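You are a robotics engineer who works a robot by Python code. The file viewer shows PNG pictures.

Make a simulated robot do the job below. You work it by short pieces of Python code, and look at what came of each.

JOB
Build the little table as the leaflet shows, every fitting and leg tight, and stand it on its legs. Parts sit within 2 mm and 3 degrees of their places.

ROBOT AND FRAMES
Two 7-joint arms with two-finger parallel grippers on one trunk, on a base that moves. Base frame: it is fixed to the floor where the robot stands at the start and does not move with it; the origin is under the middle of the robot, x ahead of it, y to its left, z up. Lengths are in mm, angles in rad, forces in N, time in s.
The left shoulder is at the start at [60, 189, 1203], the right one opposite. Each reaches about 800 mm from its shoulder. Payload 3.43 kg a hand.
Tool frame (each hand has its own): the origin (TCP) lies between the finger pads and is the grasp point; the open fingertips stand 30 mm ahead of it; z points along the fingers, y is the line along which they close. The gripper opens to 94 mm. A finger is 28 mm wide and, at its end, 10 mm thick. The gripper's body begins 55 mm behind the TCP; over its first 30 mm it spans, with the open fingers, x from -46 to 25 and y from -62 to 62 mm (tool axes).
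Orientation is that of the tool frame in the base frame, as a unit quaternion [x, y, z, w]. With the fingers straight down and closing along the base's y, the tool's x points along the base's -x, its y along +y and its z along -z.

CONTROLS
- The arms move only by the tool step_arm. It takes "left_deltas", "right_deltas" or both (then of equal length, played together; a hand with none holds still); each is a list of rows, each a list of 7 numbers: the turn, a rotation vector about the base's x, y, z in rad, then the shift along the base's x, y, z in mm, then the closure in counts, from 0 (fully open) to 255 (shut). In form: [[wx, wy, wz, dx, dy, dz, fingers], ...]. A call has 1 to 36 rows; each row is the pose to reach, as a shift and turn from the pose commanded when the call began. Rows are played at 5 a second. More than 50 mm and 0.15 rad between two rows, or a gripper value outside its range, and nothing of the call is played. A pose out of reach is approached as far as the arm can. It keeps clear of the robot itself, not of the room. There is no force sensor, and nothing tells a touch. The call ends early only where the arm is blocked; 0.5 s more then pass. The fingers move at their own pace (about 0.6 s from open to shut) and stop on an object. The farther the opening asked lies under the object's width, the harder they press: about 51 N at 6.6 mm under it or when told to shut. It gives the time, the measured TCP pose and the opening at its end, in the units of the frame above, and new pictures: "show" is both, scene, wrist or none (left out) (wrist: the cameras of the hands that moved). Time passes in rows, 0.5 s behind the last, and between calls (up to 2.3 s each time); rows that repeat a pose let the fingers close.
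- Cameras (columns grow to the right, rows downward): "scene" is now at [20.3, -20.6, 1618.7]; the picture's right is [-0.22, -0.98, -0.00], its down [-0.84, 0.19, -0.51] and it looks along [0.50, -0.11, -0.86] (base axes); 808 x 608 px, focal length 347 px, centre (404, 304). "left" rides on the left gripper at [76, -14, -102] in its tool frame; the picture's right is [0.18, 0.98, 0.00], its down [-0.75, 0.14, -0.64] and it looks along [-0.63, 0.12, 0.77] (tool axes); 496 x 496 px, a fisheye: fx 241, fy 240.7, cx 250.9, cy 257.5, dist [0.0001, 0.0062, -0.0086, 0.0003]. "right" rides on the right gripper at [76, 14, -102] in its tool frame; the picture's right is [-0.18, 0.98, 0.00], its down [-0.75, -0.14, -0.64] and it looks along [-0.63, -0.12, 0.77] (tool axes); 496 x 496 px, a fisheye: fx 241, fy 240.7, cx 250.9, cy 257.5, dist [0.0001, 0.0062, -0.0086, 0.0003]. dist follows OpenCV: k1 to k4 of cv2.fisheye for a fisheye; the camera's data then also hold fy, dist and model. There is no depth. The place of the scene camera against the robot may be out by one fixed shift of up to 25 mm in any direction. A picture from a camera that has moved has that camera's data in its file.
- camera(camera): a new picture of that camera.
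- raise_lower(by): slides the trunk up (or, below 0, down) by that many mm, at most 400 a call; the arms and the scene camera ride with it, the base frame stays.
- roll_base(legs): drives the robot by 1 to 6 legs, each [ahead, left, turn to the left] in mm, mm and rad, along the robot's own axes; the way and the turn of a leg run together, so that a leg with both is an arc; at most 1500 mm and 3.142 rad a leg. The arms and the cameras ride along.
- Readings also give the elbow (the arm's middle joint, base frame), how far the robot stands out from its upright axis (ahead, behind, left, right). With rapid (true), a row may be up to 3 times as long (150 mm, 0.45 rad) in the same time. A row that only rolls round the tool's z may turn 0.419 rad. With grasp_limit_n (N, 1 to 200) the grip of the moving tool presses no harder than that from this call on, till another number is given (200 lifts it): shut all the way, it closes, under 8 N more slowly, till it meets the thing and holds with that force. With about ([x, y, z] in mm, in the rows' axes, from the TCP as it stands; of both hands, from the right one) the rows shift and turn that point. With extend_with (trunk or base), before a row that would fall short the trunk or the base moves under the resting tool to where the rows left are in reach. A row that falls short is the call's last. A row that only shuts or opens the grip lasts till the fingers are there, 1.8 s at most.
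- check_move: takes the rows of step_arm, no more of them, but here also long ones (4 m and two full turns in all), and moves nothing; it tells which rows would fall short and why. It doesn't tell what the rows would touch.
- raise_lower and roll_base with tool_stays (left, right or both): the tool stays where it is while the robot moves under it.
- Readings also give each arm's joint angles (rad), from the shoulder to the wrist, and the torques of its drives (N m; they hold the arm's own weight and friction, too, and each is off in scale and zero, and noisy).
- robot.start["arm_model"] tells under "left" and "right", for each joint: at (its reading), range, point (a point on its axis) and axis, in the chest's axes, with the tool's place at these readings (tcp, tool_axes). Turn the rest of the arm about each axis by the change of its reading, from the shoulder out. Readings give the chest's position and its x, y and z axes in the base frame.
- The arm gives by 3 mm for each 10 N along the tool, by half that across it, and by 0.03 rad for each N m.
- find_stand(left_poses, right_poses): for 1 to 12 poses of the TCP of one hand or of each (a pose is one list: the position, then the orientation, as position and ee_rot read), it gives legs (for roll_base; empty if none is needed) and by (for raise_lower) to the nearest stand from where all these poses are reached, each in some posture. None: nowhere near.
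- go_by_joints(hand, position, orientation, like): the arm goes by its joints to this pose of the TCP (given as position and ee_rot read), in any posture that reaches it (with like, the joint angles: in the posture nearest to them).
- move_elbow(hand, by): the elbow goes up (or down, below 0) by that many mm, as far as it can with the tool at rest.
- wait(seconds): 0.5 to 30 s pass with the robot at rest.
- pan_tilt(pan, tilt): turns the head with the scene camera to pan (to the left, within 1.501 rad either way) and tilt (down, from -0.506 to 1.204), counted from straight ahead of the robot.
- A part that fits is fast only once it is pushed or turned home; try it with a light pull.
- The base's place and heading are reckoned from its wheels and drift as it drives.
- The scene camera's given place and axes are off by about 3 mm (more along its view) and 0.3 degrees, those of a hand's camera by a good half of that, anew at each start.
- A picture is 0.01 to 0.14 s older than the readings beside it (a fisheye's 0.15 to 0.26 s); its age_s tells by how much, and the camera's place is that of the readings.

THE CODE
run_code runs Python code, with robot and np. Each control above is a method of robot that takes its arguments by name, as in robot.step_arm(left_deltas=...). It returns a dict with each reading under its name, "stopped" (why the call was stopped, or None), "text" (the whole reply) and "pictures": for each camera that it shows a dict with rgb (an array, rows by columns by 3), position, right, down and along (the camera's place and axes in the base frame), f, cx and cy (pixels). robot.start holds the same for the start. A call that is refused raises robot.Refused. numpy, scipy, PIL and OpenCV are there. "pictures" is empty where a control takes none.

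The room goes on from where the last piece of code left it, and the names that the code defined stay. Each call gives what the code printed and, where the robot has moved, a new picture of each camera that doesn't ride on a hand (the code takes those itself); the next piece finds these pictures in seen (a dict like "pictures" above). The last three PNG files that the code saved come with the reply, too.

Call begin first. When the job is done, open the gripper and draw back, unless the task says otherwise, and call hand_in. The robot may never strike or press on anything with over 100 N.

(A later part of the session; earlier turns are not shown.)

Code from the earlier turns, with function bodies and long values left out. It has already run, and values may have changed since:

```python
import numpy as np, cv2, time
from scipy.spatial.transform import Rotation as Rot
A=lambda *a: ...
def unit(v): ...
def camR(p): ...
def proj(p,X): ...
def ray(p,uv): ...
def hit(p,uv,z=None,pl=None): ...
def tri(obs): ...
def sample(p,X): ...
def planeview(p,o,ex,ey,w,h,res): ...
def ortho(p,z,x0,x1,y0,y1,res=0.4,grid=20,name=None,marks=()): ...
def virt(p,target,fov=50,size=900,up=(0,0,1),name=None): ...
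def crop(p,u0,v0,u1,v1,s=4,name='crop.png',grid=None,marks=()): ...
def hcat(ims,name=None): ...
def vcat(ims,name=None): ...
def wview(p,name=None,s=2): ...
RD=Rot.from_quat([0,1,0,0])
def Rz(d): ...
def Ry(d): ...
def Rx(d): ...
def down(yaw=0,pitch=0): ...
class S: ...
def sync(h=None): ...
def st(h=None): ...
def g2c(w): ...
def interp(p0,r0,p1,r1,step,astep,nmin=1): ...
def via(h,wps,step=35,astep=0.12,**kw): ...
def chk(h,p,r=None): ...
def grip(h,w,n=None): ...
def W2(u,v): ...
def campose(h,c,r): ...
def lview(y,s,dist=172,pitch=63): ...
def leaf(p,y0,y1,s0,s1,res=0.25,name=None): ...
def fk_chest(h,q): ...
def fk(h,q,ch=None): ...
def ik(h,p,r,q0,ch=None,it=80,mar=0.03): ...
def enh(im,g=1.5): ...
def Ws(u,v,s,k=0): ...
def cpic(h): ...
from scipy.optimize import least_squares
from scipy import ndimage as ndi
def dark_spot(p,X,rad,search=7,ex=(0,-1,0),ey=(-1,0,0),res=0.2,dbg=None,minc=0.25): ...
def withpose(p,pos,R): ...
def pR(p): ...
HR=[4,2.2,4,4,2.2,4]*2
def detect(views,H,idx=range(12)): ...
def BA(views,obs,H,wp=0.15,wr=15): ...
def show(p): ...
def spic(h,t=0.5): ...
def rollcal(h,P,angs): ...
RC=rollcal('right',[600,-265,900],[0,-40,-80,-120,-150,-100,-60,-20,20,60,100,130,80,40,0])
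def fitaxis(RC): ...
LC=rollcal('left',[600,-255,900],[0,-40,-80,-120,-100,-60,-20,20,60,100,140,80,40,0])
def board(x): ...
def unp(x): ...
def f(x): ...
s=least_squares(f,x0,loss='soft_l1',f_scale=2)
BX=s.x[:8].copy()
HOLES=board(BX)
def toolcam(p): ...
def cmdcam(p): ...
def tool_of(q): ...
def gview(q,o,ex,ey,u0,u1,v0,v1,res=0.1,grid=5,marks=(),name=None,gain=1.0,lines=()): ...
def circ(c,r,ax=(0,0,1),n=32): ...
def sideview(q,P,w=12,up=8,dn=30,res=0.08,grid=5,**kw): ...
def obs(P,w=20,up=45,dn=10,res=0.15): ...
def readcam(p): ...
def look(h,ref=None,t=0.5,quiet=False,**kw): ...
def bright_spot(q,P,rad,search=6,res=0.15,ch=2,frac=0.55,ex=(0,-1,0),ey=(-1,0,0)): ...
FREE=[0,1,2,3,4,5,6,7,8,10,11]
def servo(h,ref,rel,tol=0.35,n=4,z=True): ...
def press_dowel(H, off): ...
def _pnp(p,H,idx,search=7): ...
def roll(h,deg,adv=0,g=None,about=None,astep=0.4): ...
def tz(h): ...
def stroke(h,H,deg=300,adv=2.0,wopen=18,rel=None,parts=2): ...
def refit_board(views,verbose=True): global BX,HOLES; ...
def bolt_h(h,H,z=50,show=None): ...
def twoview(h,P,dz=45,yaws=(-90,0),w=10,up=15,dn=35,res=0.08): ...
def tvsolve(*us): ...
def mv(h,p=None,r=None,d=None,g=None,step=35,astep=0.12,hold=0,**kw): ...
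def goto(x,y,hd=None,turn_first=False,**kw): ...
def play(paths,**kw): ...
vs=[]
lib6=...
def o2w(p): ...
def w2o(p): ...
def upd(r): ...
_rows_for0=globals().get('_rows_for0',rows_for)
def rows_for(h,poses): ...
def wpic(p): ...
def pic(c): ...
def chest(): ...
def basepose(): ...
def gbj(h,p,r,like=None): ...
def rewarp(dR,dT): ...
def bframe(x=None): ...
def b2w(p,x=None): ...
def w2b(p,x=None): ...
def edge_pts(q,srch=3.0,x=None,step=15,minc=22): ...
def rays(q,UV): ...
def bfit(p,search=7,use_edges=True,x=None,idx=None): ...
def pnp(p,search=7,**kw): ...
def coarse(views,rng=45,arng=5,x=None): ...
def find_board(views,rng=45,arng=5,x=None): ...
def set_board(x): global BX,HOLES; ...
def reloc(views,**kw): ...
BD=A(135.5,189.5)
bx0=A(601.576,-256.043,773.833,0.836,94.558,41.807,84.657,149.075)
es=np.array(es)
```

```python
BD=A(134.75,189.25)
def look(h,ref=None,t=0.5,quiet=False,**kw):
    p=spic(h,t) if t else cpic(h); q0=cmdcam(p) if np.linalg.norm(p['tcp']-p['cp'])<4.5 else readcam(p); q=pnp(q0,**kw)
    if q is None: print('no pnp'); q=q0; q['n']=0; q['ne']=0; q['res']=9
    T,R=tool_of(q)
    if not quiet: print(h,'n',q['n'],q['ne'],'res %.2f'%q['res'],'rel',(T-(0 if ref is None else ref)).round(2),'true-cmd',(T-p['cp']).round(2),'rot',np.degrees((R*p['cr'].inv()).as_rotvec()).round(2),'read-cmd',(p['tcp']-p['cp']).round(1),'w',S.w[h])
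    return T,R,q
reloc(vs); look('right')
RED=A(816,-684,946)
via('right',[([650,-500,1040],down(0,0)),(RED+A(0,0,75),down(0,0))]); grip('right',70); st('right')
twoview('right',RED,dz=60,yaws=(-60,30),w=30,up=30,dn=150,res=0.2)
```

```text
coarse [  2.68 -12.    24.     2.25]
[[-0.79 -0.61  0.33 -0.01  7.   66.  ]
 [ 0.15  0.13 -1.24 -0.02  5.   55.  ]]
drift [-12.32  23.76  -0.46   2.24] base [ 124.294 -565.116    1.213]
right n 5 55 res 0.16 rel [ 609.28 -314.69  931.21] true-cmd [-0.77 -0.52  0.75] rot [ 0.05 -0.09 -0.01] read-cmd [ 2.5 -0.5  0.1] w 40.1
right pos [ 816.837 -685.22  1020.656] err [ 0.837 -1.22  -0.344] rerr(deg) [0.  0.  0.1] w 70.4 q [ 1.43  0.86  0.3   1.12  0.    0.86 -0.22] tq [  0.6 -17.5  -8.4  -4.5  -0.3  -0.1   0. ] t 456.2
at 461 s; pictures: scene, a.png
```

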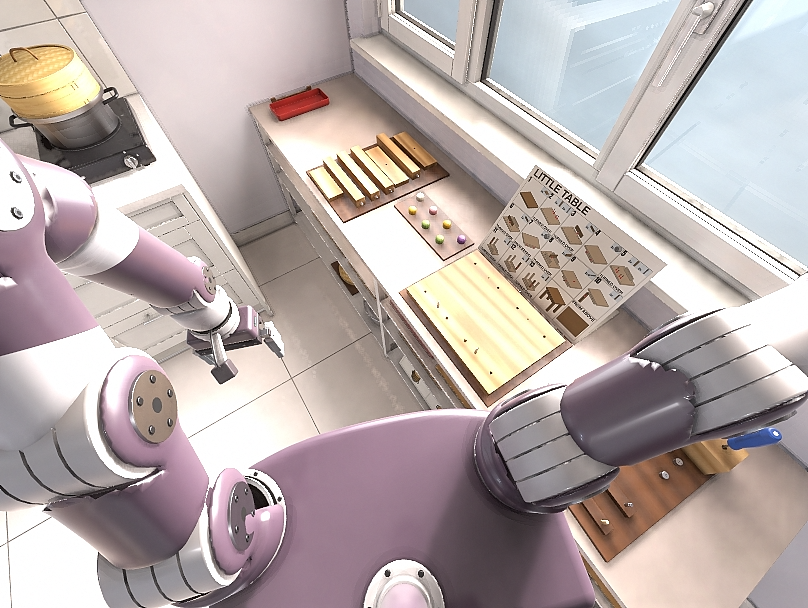

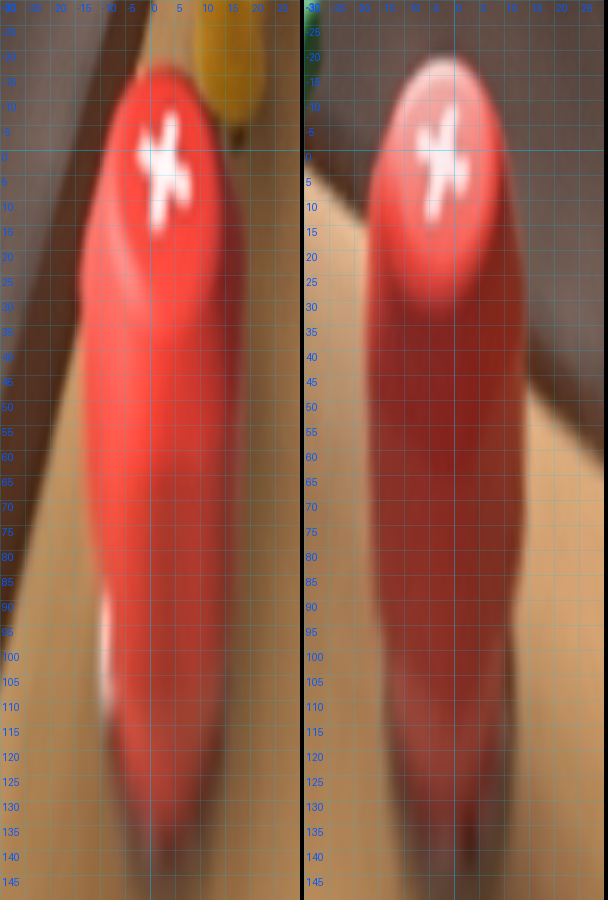

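```python
RED=tvsolve(2.5,-1.8); print(RED, tvsolve(2.8,-2.3), tvsolve(2,-0.8))
vs=S.tv[2]
print(tri([(vs[0],proj(vs[0],S.tv[0]+S.tv[1][0]*2.8+A(0,0,-4))),(vs[1],proj(vs[1],S.tv[0]+S.tv[1][1]*-2.3+A(0,0,-2)))]))
hcat([gview(q,[RED[0],RED[1],943],[0,-1,0],[-1,0,0],-35,35,-35,35,0.1) for q in vs],'a.png')
```

```text
[ 813.07  -683.047  946.   ] [ 812.632 -682.662  946.   ] [ 813.851 -683.847  946.   ]
(array([ 812.945, -682.301,  948.324]), [0.46, 0.46])
at 461 s; pictures: a.png
```

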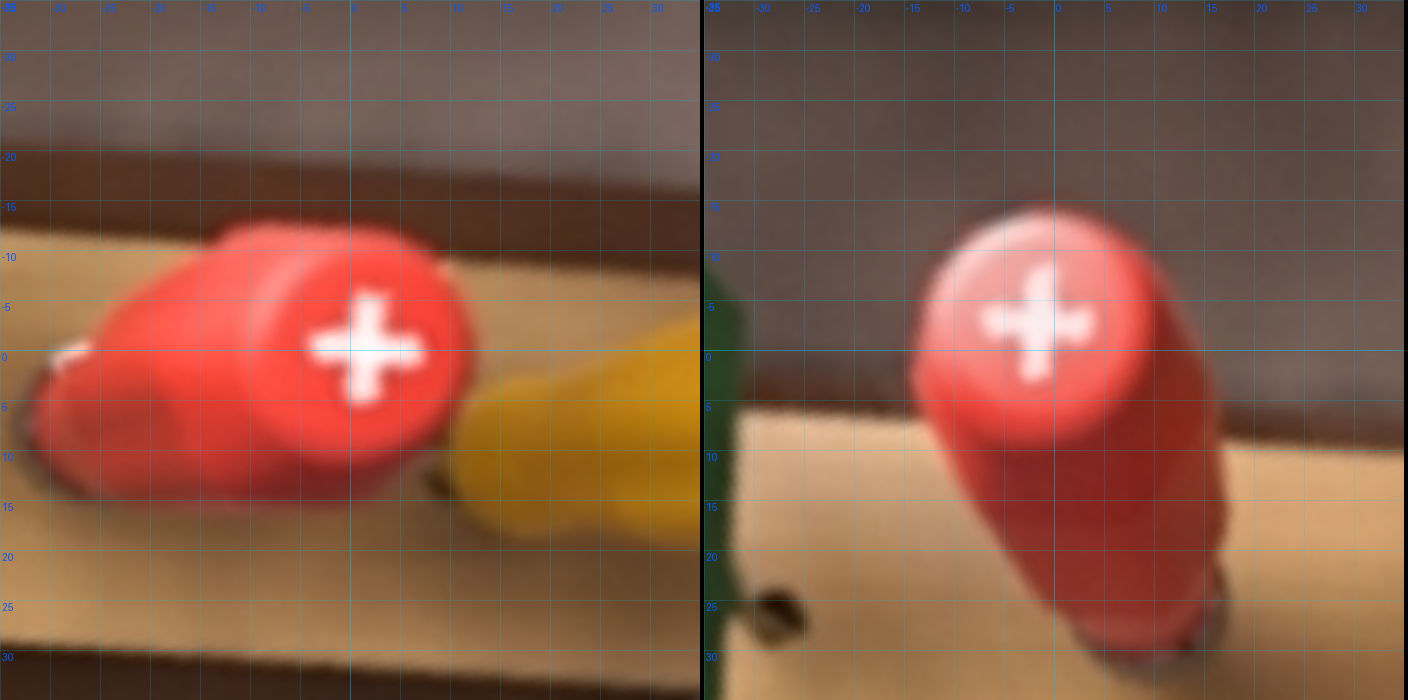

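```python
RED=A(813.1,-683.0,947)
mv('right',RED+A(0,0,60),down(-4,0),astep=0.3); grip('right',52)
mv('right',RED+A(0,0,-42),step=15); p0=spic('right'); st('right')
print(grip('right',0)); p1=spic('right'); st('right'); REDPOSE=(S.cp['right'].copy(),S.cr['right'])
mv('right',d=[0,0,30],step=8); st('right'); mv('right',d=[0,0,85],step=15); p2=spic('right'); st('right')
hcat([gview(toolcam(p),[0,0,0],[0,-1,0],[0,0,1],-30,30,-30,200,0.25,10) for p in (p0,p1,p2)]+[wview(p2,s=1.8)],'a.png')
```

```text
right pos [ 815.612 -683.271  905.656] err [ 2.512 -0.271  0.656] rerr(deg) [-0.1  0.3 -0.1] w 51.7 q [ 1.43  1.11  0.34  0.98 -0.    0.71 -0.14] tq [  0.8 -18.9  -7.7  -3.6  -0.3  -0.1   0.1] t 465.2
30.6
right pos [ 815.412 -683.263  906.056] err [ 2.312 -0.263  1.056] rerr(deg) [-0.1  0.1 -0.1] w 30.6 q [ 1.43  1.1   0.35  0.99 -0.    0.7  -0.14] tq [  0.4 -19.4  -8.5  -4.   -0.2  -0.1   0.1] t 466.5
right pos [ 813.098 -683.573  936.456] err [-0.002 -0.573  1.456] rerr(deg) [-0.1  0.  -0.1] w 30.6 q [ 1.43  1.02  0.35  1.04  0.    0.73 -0.15] tq [  0.8 -18.3  -8.5  -4.3  -0.3  -0.1   0.1] t 467.7
right pos [ 814.897 -683.643 1021.056] err [ 1.797 -0.643  1.056] rerr(deg) [ 0.   0.1 -0.1] w 30.6 q [ 1.43  0.84  0.32  1.12  0.    0.86 -0.14] tq [  0.8 -18.2  -8.6  -4.6  -0.3  -0.2   0.1] t 469.8
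at 470 s; pictures: scene, a.png
```

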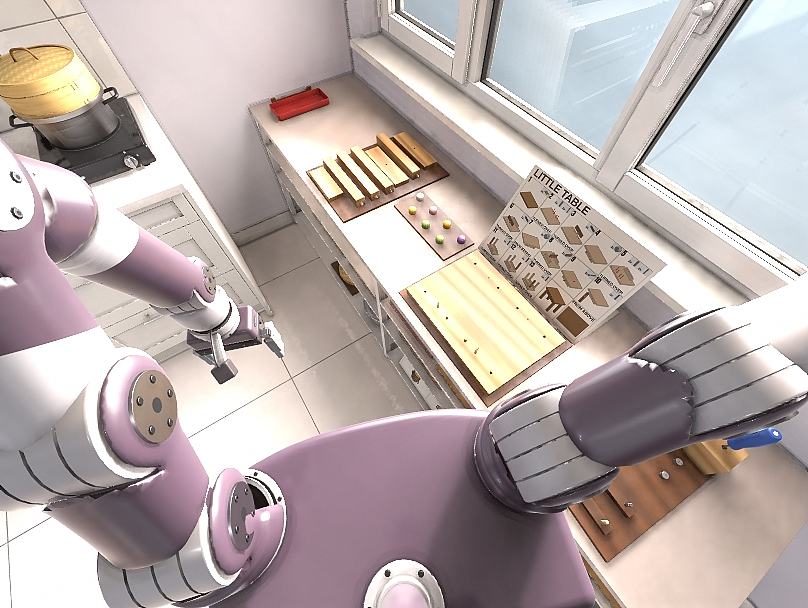

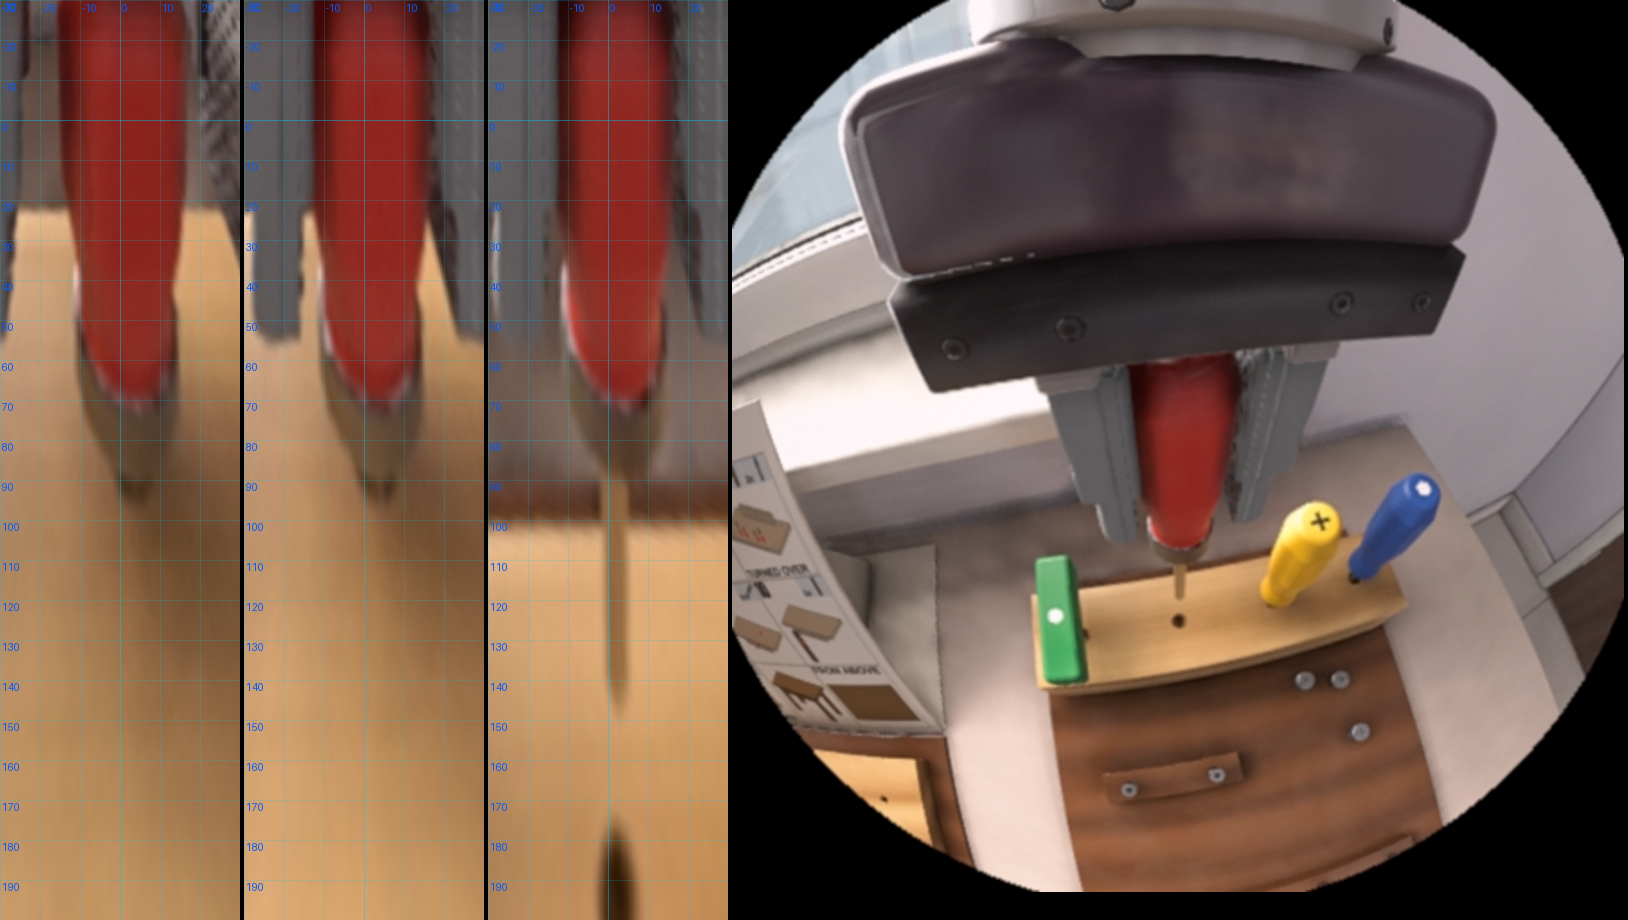

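```python
h10=HOLES[10]; h7=HOLES[7]
via('right',[([700,-560,1040],down(10,0)),(h10+A(0,0,230),down(60,0))]); st('right')
p=h10+A(-95,40,62); r=down(-15,50); print(ik('left',p,r,S.q['left']))
via('left',[([200,-230,1000],down(30,20)),([330,-280,900],down(0,40)),(p,r)],step=30); st('left')
T,R,q=look('left',h10); hcat([wview(q,s=1.5),sideview(q,h10,25,100,8,0.15)[0]],'a.png')
```

```text
right pos [ 507.616 -341.297 1005.756] err [ 1.263 -0.413  0.621] rerr(deg) [-0.1  0.2 -0.1] w 30.6 q [ 0.32  0.24  0.7   1.9   0.    0.3  -0.16] tq [  1.  -10.7  -6.2  -2.6  -0.3  -0.1   0. ] t 473.1
(array([-0.655,  0.898,  1.321,  0.611,  2.063,  0.688, -2.781]), 0.0012739489383161151, 0.00020671110924811733)
left pos [ 411.164 -302.305  837.256] err [-0.19  -1.421  0.121] rerr(deg) [-0.   0.1  0.1] w 93.4 q [-0.66  0.78  1.34  0.71  2.08  0.69 -2.8 ] tq [-0.2 -8.7 -4.8 -3.8  0.2  0.9  0. ] t 477.0
no pnp
left n 0 0 res 9.00 rel [-95.  40.  62.] true-cmd [0. 0. 0.] rot [ 0. -0.  0.] read-cmd [-0.4 -1.5 -0.5] w 93.4
at 477 s; pictures: scene, a.png
```

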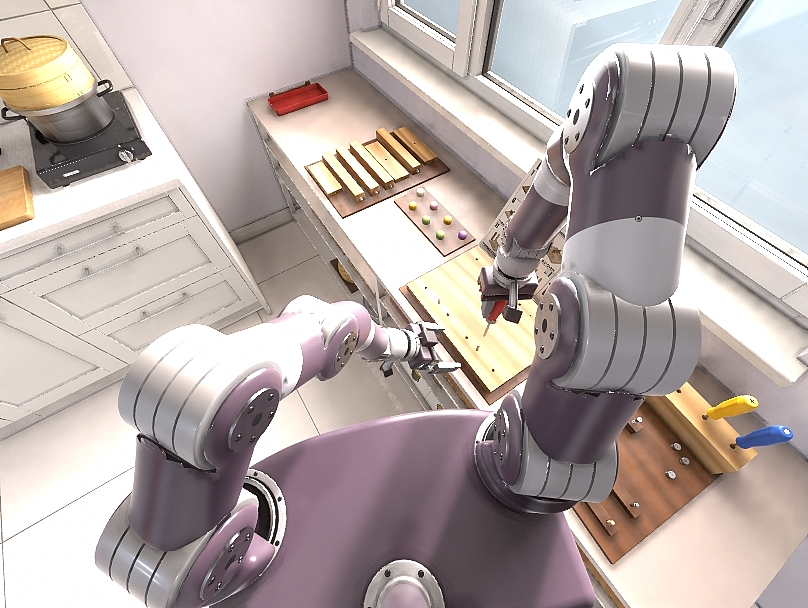

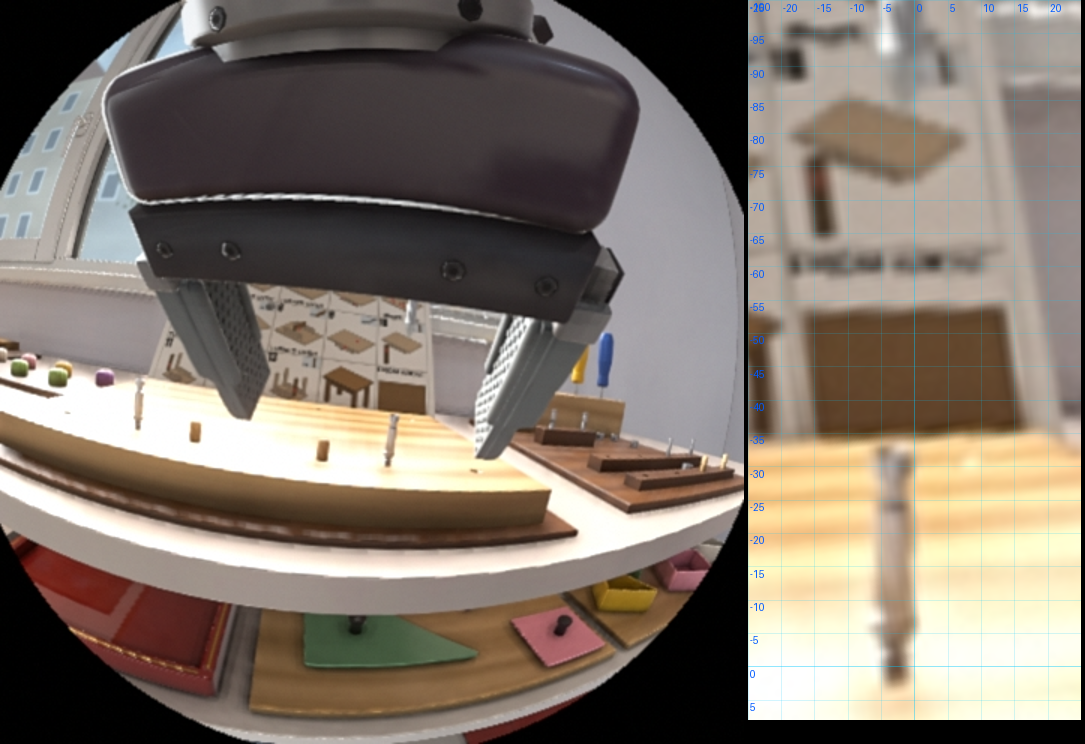

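```python
QL=q
def fview(P,w=10,up=55,dn=5,res=0.08,**kw):
    p=cpic('left'); q=cmdcam(p); im,r=sideview(q,P,w,up,dn,res,**kw); S.fr=r; return im
ims=[];rq=[]
mv('right',h10+A(0,0,192),down(60,0),step=10)
for yaw in(150,60,-30,-120):
    mv('right',r=down(yaw,0),astep=0.3); T,R,q=look('right',h10); rq.append(q); ims.append(fview(h10+A(-1,3,0),up=60,dn=-20))
print(S.fr)
vcat([hcat(ims),hcat([gview(toolcam(q),[0,0,0],[0,-1,0],[0,0,1],-10,10,120,175,0.08) for q in rq])],'a.png')
```

```text
right n 7 50 res 0.09 rel [  0.79  -0.78 192.74] true-cmd [ 0.79 -0.78  0.74] rot [-0.16  0.1   0.01] read-cmd [ 0.3 -0.4 -0.1] w 30.6
right n 4 44 res 0.31 rel [  0.52  -0.7  191.02] true-cmd [ 0.52 -0.7  -0.98] rot [0.09 0.22 0.49] read-cmd [ 0.3 -0.2  0.6] w 30.6
right n 7 37 res 0.04 rel [  0.74  -0.68 191.83] true-cmd [ 0.74 -0.68 -0.17] rot [0.12 0.07 0.36] read-cmd [ 2.  -0.3  0.5] w 30.6
right n 5 44 res 0.31 rel [  0.26  -0.22 192.31] true-cmd [ 0.26 -0.22  0.31] rot [ 0.08 -0.01  0.29] read-cmd [1.6 0.4 0.6] w 30.6
[-0.24  -0.971  0.   ]
at 487 s; pictures: scene, a.png
```

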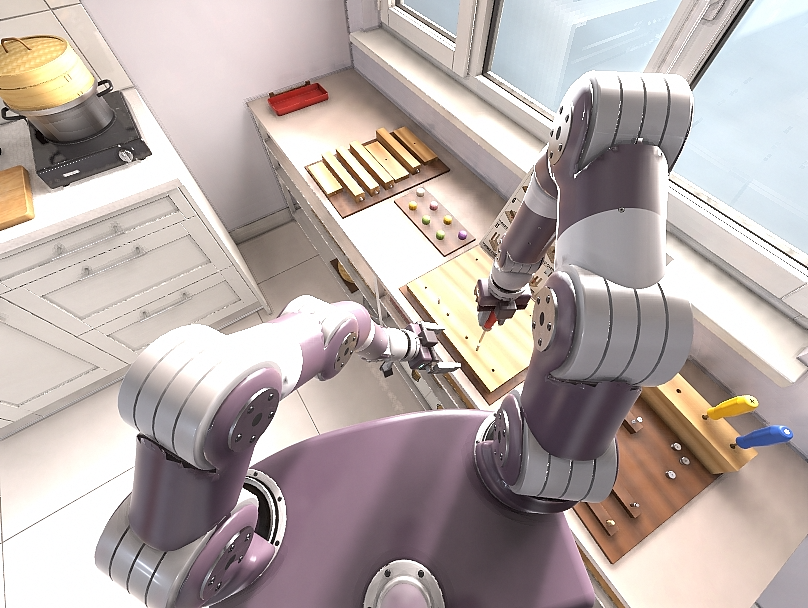

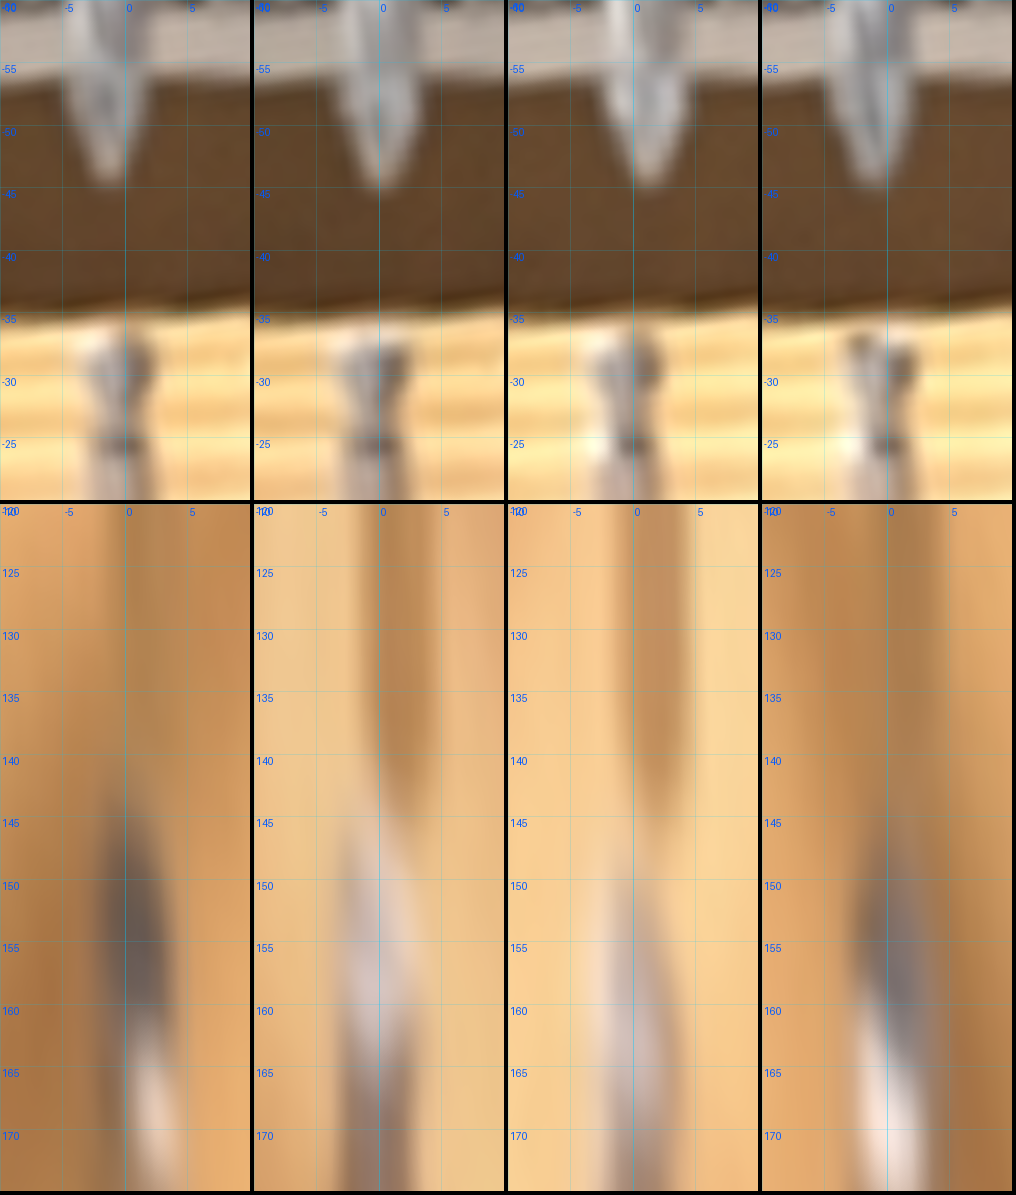

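```python
TT=A(0.1,-1.4,146)
roll('right',-150); roll('right',-150)   # yaw 180
def tipto(h,P,r=None,**kw):
    r=S.cr[h] if r is None else r; return mv(h,A(P)-r.apply(TT),r,**kw)
def tipcmd(h): return S.cp[h]+S.cr[h].apply(TT)
tipto('right',h10+A(0,0,37),step=5); upd(robot.wait(seconds=0.5)); ims=[fview(h10+A(-1,3,0),up=50,dn=5,res=0.1)]
def rd(h): 
    e=S.cr[h].inv().apply(S.pos[h]-S.cp[h]); return 'dev(tool) %s tq7 %.2f lag %.1f q7 %.2f'%(e.round(1),S.tq[h][6],tz(h),S.q[h][6])
print(rd('right'))
for dz in(-5,-5):
    mv('right',d=[0,0,dz],step=2.5); upd(robot.wait(seconds=0.5)); print(rd('right')); ims.append(fview(h10+A(-1,3,0),up=50,dn=5,res=0.1))
for k in range(4):
    roll('right',60,0,about=TT*[1,1,0],astep=0.14); upd(robot.wait(seconds=0.5)); print(rd('right')); ims.append(fview(h10+A(-1,3,0),up=50,dn=5,res=0.1))
hcat(ims,'a.png')
```

```text
dev(tool) [ 1.2  0.4 -0.3] tq7 0.14 lag 0.2 q7 -2.24
dev(tool) [ 0.3 -1.1 -0.6] tq7 0.07 lag 0.2 q7 -2.25
dev(tool) [ 1.4  0.3 -5.9] tq7 0.06 lag 0.3 q7 -2.25
dev(tool) [ 0.3 -1.2 -3.1] tq7 0.15 lag -0.1 q7 -1.20
dev(tool) [-0.9 -0.9 -2.7] tq7 0.16 lag -0.2 q7 -0.13
dev(tool) [-1.3  1.1 -2.4] tq7 0.15 lag 0.1 q7 0.91
dev(tool) [-0.2  1.  -3.2] tq7 0.09 lag 0.1 q7 1.95
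at 506 s; pictures: scene, a.png
```

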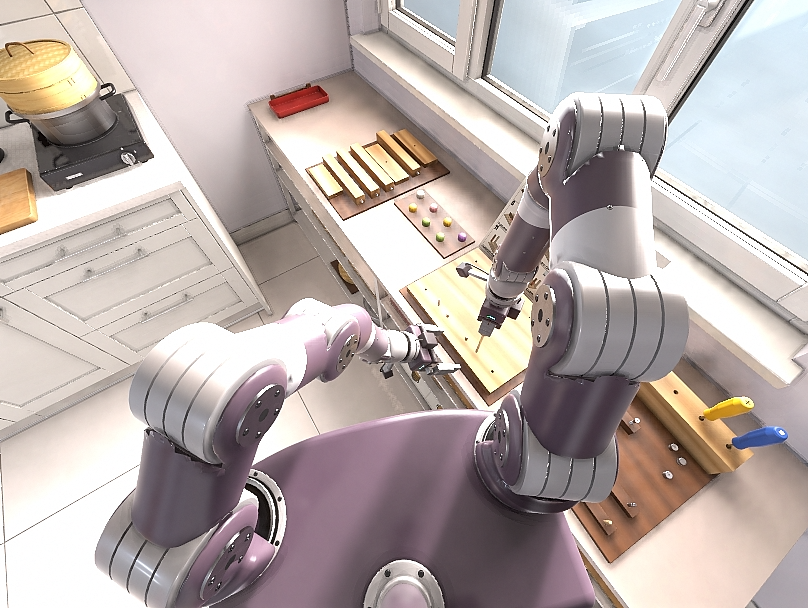

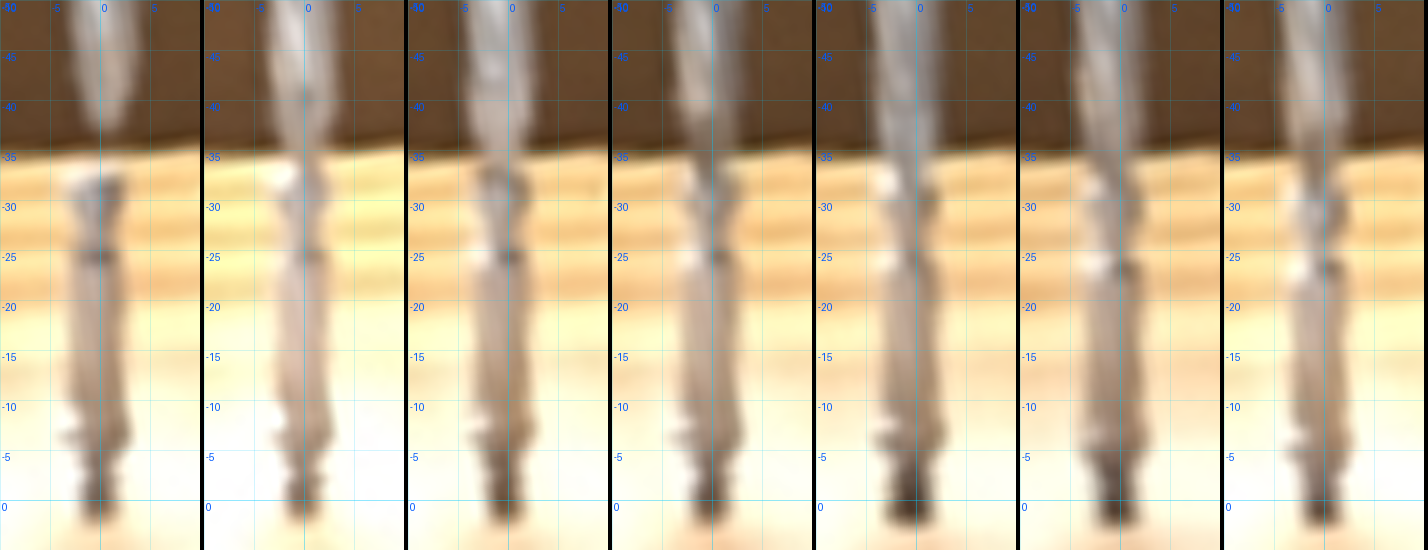

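```python
AB=TT*[1,1,0]
def bview(): return fview(h10+A(-1,3,0),up=45,dn=5,res=0.1)
ims=[]
mv('right',d=[0,0,-2],step=2)
for k in range(2):
    roll('right',-240,0,about=AB,astep=0.14); print('back',rd('right')); 
    if k==0: upd(robot.wait(seconds=0.5)); ims.append(bview())
    for j in range(2):
        roll('right',120,0.75,about=AB,astep=0.14); print(rd('right'))
    upd(robot.wait(seconds=0.5)); ims.append(bview())
hcat(ims,'a.png')
```

```text
back dev(tool) [ 1.7 -0.4 -4. ] tq7 0.04 lag 0.3 q7 -2.31
dev(tool) [-1.1  0.5 -3. ] tq7 0.25 lag -0.5 q7 -0.10
dev(tool) [ 0.3 -0.7 -2.8] tq7 0.22 lag -0.4 q7 1.92
back dev(tool) [ 1.2 -0.8 -3.2] tq7 0.12 lag 0.1 q7 -2.29
dev(tool) [ 0.  -0.6 -3. ] tq7 0.19 lag -0.4 q7 -0.11
dev(tool) [-0.1  0.6 -1.6] tq7 0.18 lag -0.5 q7 1.91
at 535 s; pictures: scene, a.png
```

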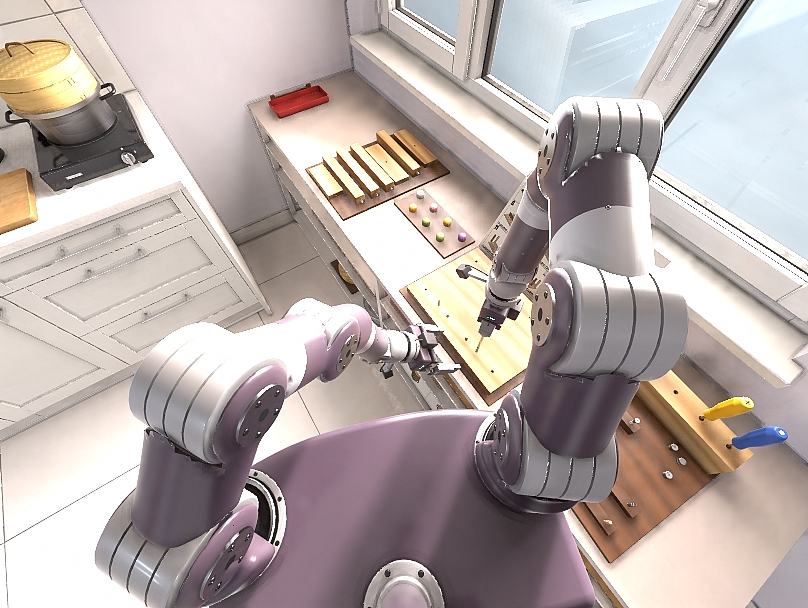

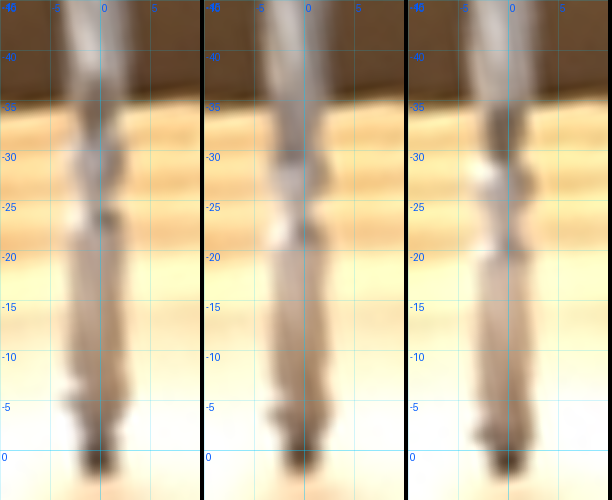

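```python
mv('right',d=[0,0,-4],step=2); ims=[]
roll('right',-240,0,about=AB,astep=0.14)
def drive(h,n,seg=30,adv=0.2,tmax=0.6,lagmax=1.5):
    for j in range(n):
        roll(h,seg,adv,about=AB,astep=0.14); print(rd(h))
        if abs(S.tq[h][6])>tmax or tz(h)<-lagmax: return True
    return False
t=drive('right',4,60,0.4)
upd(robot.wait(seconds=0.5)); ims.append(bview())
if not t:
    roll('right',-240,0,about=AB,astep=0.14); t=drive('right',8,30,0.2)
    upd(robot.wait(seconds=0.5)); ims.append(bview())
look('right',h10); hcat(ims,'a.png')
```

```text
dev(tool) [-1.2 -1.4 -5.2] tq7 0.29 lag -0.4 q7 -1.17
dev(tool) [-0.1 -2.4 -3.8] tq7 0.41 lag -0.6 q7 -0.12
dev(tool) [-0.5 -1.6 -4.4] tq7 0.27 lag -0.4 q7 0.88
dev(tool) [-0.1  1.9 -3.5] tq7 0.38 lag -0.5 q7 1.87
dev(tool) [ 2.3 -2.9 -3.5] tq7 0.17 lag -0.6 q7 -1.77
dev(tool) [ 0.2 -2.4 -2.6] tq7 0.40 lag -0.5 q7 -1.18
dev(tool) [-0.8 -1.8 -2.6] tq7 0.03 lag -0.5 q7 -0.62
dev(tool) [-0.  -1.8 -2.9] tq7 0.56 lag -0.8 q7 -0.07
dev(tool) [-0.4 -2.  -2.6] tq7 0.28 lag -0.5 q7 0.41
dev(tool) [-0.8 -0.8 -5.9] tq7 0.21 lag 0.1 q7 0.90
dev(tool) [-0.7 -0.2 -4.7] tq7 -0.15 lag 0.3 q7 1.42
dev(tool) [-0.   0.4 -2.5] tq7 -0.05 lag -0.4 q7 1.90
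right n 5 44 res 0.06 rel [  1.04  -0.26 163.85] true-cmd [-0.22 -0.87  3.05] rot [0.06 0.18 0.46] read-cmd [ 0.2 -0.2  2.5] w 26.9
at 569 s; pictures: scene, a.png
```

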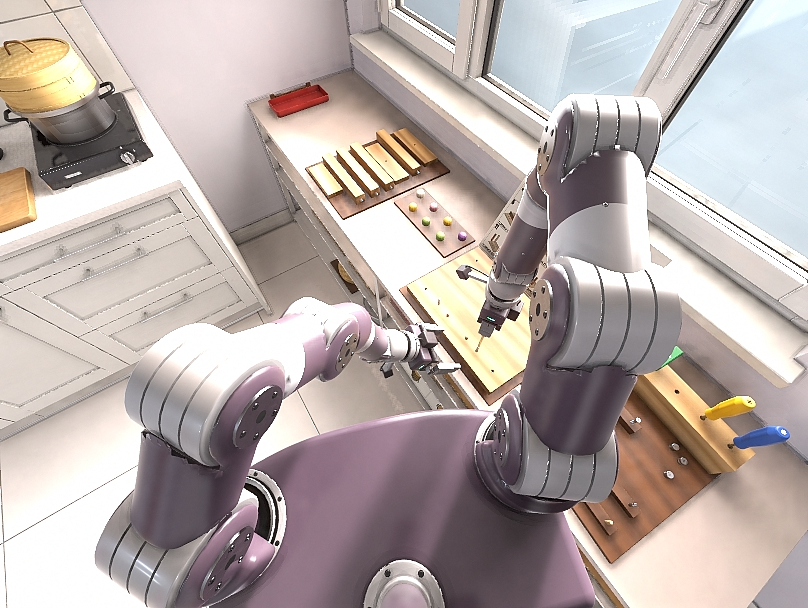

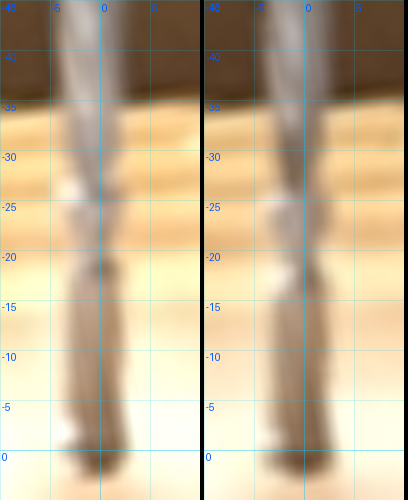

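```python
mv('right',d=[0,0,19],step=5); mv('right',h10+A(0,0,184),step=5)
def tipfind(q,P,v0,v1,res=0.1,w=8):
    a=A(P)-q['position']; a[2]=0; a=unit(a); r=np.cross(a,[0,0,1])
    im=planeview(q,A(P)-w*r+A(0,0,v1),r,[0,0,-1],2*w,v1-v0,res).astype(float); b=im[...,2]
    bg=np.median(np.c_[b[:,:15],b[:,-15:]],axis=1)[:,None]; m=np.clip((b-bg-15)/25,0,1)
    rows=m.sum(1)*res; k=np.where(rows>1.5)[0].max(); sl=m[max(0,k-60):k-10]
    return (sl.sum(0)*np.arange(m.shape[1])).sum()/sl.sum()*res-w, v1-k*res, r
Pv=h10+A(-1,3,0); rows=[];us=[];ims=[]
for yaw in(-60,30,120,210):
    d=(yaw-np.degrees((S.cr['right']*RD.inv()).as_rotvec()[2]))%360
    if 1<d<359: roll('right',-d)
    T,R,q=look('right',h10); ql=cmdcam(cpic('left')); u,zt,r=tipfind(ql,Pv,37,52); print(yaw,u,zt)
    rows.append(list(S.cr['right'].inv().apply(r)[:2])+[1]); us.append(u); ims.append(fview(Pv,up=55,dn=5,res=0.1))
sol=np.linalg.lstsq(np.array(rows),A(us),rcond=None); print(sol[0],np.array(rows)@sol[0]-us); st('right')
hcat(ims+[gview(toolcam(q),[0,0,0],[0,-1,0],[0,0,1],-25,25,-30,175,0.3,10)],'a.png')
```

```text
right n 5 47 res 0.05 rel [  0.35  -0.58 183.59] true-cmd [ 0.35 -0.58 -0.41] rot [0.06 0.07 0.55] read-cmd [ 0.8 -0.6 -0.6] w 26.9
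-60 -0.021954671600369124 43.1
right n 3 42 res 0.38 rel [  0.54  -1.02 183.4 ] true-cmd [ 0.54 -1.02 -0.6 ] rot [ 0.09  0.24 -0.01] read-cmd [ 2.8 -0.4 -0.2] w 26.9
30 1.0241845889675893 43.5
right n 7 47 res 0.11 rel [ -0.29  -0.26 184.59] true-cmd [-0.29 -0.26  0.59] rot [-0.45 -0.02  0.17] read-cmd [ 0.1 -1.  -0.1] w 26.9
120 0.7399230268863857 43.8
right n 4 47 res 0.45 rel [  1.03  -0.9  184.46] true-cmd [ 1.03 -0.9   0.46] rot [-0.18 -0.05 -0.01] read-cmd [ 1.6 -0.3  0.1] w 26.9
210 0.2964864838855572 43.5
[0.527 0.002 0.51 ] [ 0.151 -0.151  0.151 -0.151]
right pos [ 507.92  -341.209  959.256] err [ 1.566 -0.325  0.121] rerr(deg) [-0.1  0.1 -0.2] w 26.9 q [ 0.32  0.49  0.49  2.02 -0.    0.15 -2.76] tq [  0.1 -12.9  -5.8  -1.5  -0.4  -0.    0.1] t 579.4
at 579 s; pictures: scene, a.png
```

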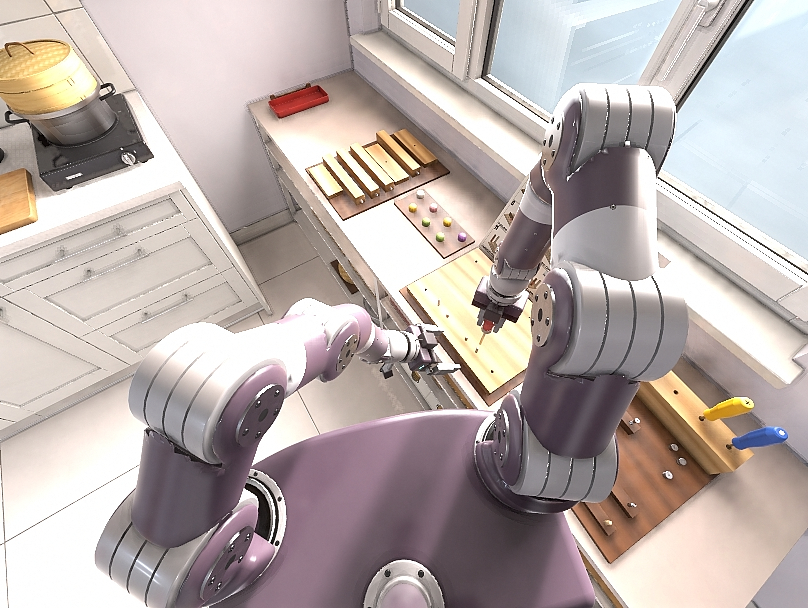

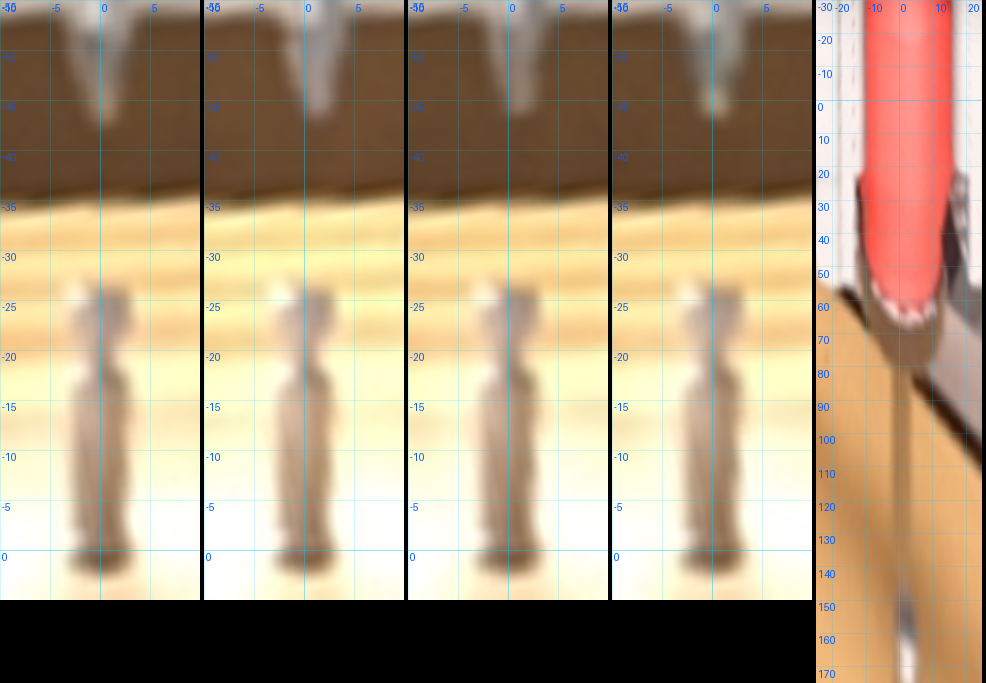

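```python
TT=A(0.5,0,139.3); AB=TT*[1,1,0]
tipto('right',h10+A(0,0.4,31),step=5); 
mv('right',d=[0,0,-9],step=3); print(rd('right'))
for j in range(3): roll('right',30,0,about=AB,astep=0.14); print(rd('right'))
mv('right',d=[0,0,-7],step=3); print(rd('right'))
t=drive('right',14,10,0,tmax=1.0,lagmax=2.0)
look('right',h10); bview().save('a.png')
```

```text
dev(tool) [ 1.1  0.2 -2.1] tq7 0.05 lag 0.2 q7 -2.77
dev(tool) [ 0.7  0.4 -5.2] tq7 -0.23 lag -0.2 q7 -2.30
dev(tool) [ 0.4  0.1 -5.1] tq7 0.23 lag -0.1 q7 -1.74
dev(tool) [-0.1 -0.8 -3.2] tq7 -0.20 lag 0.1 q7 -1.20
dev(tool) [-0.1 -0.7 -9.2] tq7 -0.07 lag 0.1 q7 -1.20
dev(tool) [-0.4 -0.8 -9.1] tq7 -0.12 lag -0.0 q7 -1.03
dev(tool) [-0.8 -0.8 -9. ] tq7 0.15 lag -0.5 q7 -0.88
dev(tool) [-1.2 -1.4 -8.5] tq7 0.18 lag -0.8 q7 -0.71
dev(tool) [-1.4 -1.2 -8.4] tq7 0.14 lag -0.7 q7 -0.54
dev(tool) [-1.2 -1.3 -9.5] tq7 0.15 lag -0.8 q7 -0.37
dev(tool) [-1.4 -1.2 -9.3] tq7 0.59 lag -0.6 q7 -0.20
dev(tool) [-1.5 -0.9 -9.6] tq7 0.48 lag -0.1 q7 0.02
dev(tool) [-1.9 -0.4 -9.6] tq7 0.52 lag -0.7 q7 0.21
dev(tool) [-1.2 -0.7 -9. ] tq7 0.54 lag -0.9 q7 0.40
dev(tool) [-0.  -0.8 -8.3] tq7 0.36 lag -0.5 q7 0.59
dev(tool) [-2.5 -1.4 -7.6] tq7 0.91 lag -1.2 q7 0.68
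dev(tool) [-2.4 -0.8 -7.8] tq7 0.28 lag -1.3 q7 0.89
dev(tool) [-2.4 -0.6 -7.7] tq7 1.33 lag -1.7 q7 1.07
right n 5 43 res 0.04 rel [  0.31   0.22 162.43] true-cmd [-0.18 -0.09  8.13] rot [ 0.26 -0.31  1.28] read-cmd [ 1.  -0.3  7.6] w 27.0
at 598 s; pictures: scene, a.png
```

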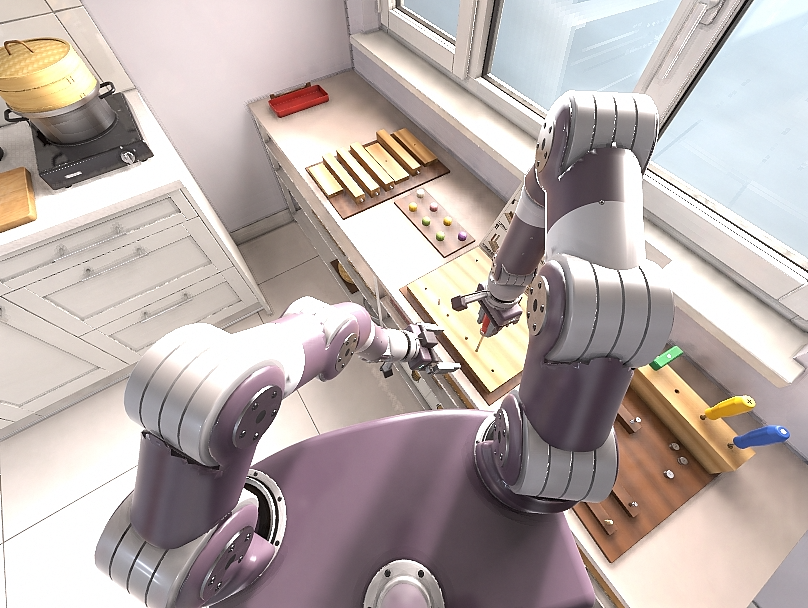

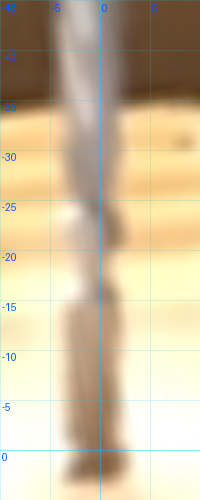

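```python
mv('right',d=[0,0,-2],step=3); print(rd('right'))
for j in range(6):
    roll('right',5,0,about=AB,astep=0.14); print(rd('right'))
    T,R,q=look('right',h10)
    if tz('right')<-2.4: break
bview().save('a.png')
```

```text
dev(tool) [-1.1  0.1 -9.4] tq7 0.30 lag -1.6 q7 1.08
dev(tool) [-0.8 -0.2 -9.3] tq7 1.67 lag -1.6 q7 1.20
right n 6 40 res 0.18 rel [  0.16   0.28 161.89] true-cmd [-0.33  0.01  9.59] rot [ 0.21 -0.5   1.42] read-cmd [ 0.8 -0.4  9.2] w 27.1
dev(tool) [-0.6 -0.1 -9.4] tq7 0.67 lag -1.2 q7 1.28
right n 6 37 res 0.14 rel [ -0.02   0.29 161.97] true-cmd [-0.49  0.06  9.67] rot [ 0.27 -0.4   1.54] read-cmd [ 0.5 -0.2  9.2] w 27.1
STOPPED: stopped in row 1 (right hand): the arm was blocked; the commanded pose is now the measured one
TEXT: ['stopped in row 1 (right hand): the arm was blocked; the commanded pose is now the measured one']
right pos [ 508.274 -339.822  939.756] err [ 1.468  0.874 12.321] rerr(deg) [ 0.2 -0.3  0.8] w 27.1 q [ 0.31  0.58  0.43  2.04 -0.04  0.09  1.36] tq [  0.9 -11.4  -4.2  -1.    0.   -0.2  -0.1] t 602.6
dev(tool) [0. 0. 0.] tq7 -0.14 lag 0.0 q7 1.36
right n 7 39 res 0.11 rel [  0.66   0.28 161.89] true-cmd [-1.27 -0.78 -2.73] rot [-0.04  0.07  0.36] read-cmd [-0.  -0.3  0.1] w 27.0
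dev(tool) [ 0.3 -0.6  2.3] tq7 -0.39 lag -0.3 q7 1.42
right n 6 37 res 0.09 rel [  0.69  -0.02 161.98] true-cmd [-1.21 -1.05 -2.64] rot [ 0.   -0.02  0.53] read-cmd [-0.5 -0.4 -2.4] w 26.7
dev(tool) [ 0.6 -0.9  2.4] tq7 0.20 lag -0.3 q7 1.53
right n 7 37 res 0.07 rel [  0.17  -0.09 162.14] true-cmd [-1.71 -1.08 -2.48] rot [ 0.04 -0.05  0.52] read-cmd [-1.4 -1.  -2.7] w 26.7
dev(tool) [ 0.  -1.4  2.7] tq7 -0.16 lag -0.2 q7 1.58
right n 6 38 res 0.08 rel [  0.67  -0.14 162.  ] true-cmd [-1.18 -1.09 -2.62] rot [-0.05  0.12  0.49] read-cmd [-0.4 -1.  -2.3] w 26.7
at 606 s; pictures: scene, a.png
```

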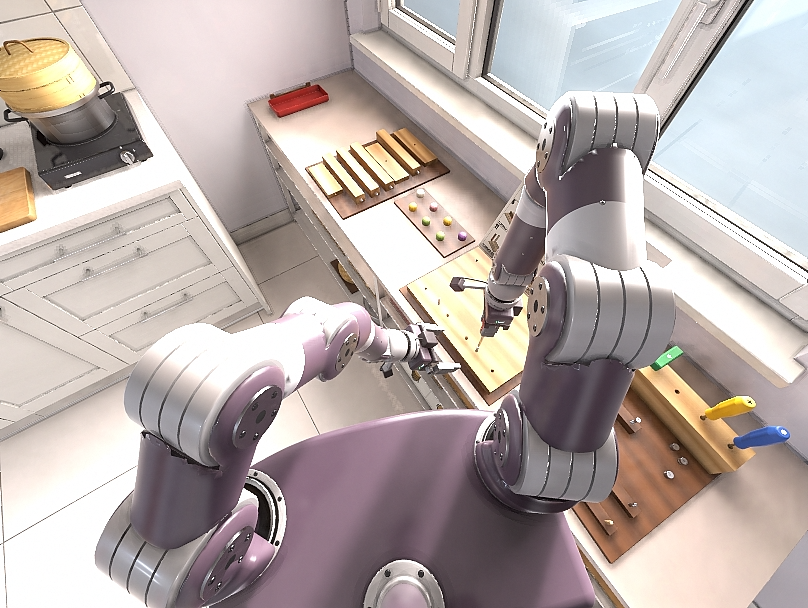

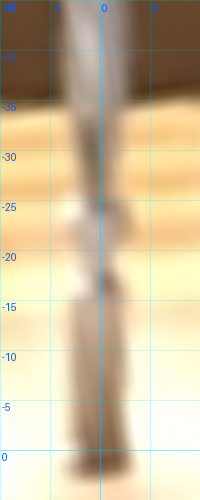

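```python
for dz in(3,3,10):
    mv('right',d=[0,0,dz],step=3); print(rd('right')); look('right',h10)
mv('right',d=[0,0,60]); 
mv('left',h10+A(-52,18,42),down(-15,55),step=15); st('left'); p=spic('left'); a=sideview(cmdcam(p),h10+A(-1,3,0),10,42,6,0.05)[0]
mv('left',d=[-30,0,25]); mv('left',d=h7-h10,step=25); mv('left',d=[30,0,-25],step=15); st('left'); p2=spic('left'); b=sideview(cmdcam(p2),h7+A(-1,3,0),10,42,6,0.05)[0]
hcat([a,b],'a.png')
```

```text
dev(tool) [-0.5 -0.7  3.5] tq7 0.03 lag -0.3 q7 1.59
right n 6 38 res 0.06 rel [  1.13   0.2  164.82] true-cmd [-0.72 -0.75 -2.81] rot [ 0.3  -0.09  0.56] read-cmd [-0.1 -0.9 -3.5] w 26.7
dev(tool) [-0.6 -0.2  3.1] tq7 0.12 lag -0.3 q7 1.58
right n 6 38 res 0.05 rel [  1.64   0.42 167.41] true-cmd [-0.21 -0.53 -3.21] rot [ 0.28 -0.07  0.55] read-cmd [ 0.2 -0.1 -3.3] w 26.7
dev(tool) [-0.8  0.1  3.9] tq7 0.10 lag -0.4 q7 1.59
right n 7 38 res 0.09 rel [  0.99   0.86 176.81] true-cmd [-0.86 -0.09 -3.81] rot [ 0.35 -0.11  0.6 ] read-cmd [ 0.9 -0.3 -4.1] w 26.7
left pos [ 451.298 -325.288  817.956] err [-3.056 -2.404  0.821] rerr(deg) [-0.2  0.2 -0. ] w 93.4 q [-0.75  1.02  1.24  0.53  2.18  0.72 -2.79] tq [ 0.1 -9.8 -4.8 -3.9  0.2  0.9 -0. ] t 613.0
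left pos [ 452.586 -156.41   815.856] err [-1.19  -2.838 -1.279] rerr(deg) [-0.1  0.2 -0.1] w 93.4 q [-0.42  1.44  0.7   0.36  1.53  0.8  -2.32] tq [  0.2 -11.8  -5.8  -4.8   0.5   0.6   0. ] t 617.4
at 618 s; pictures: scene, a.png
```

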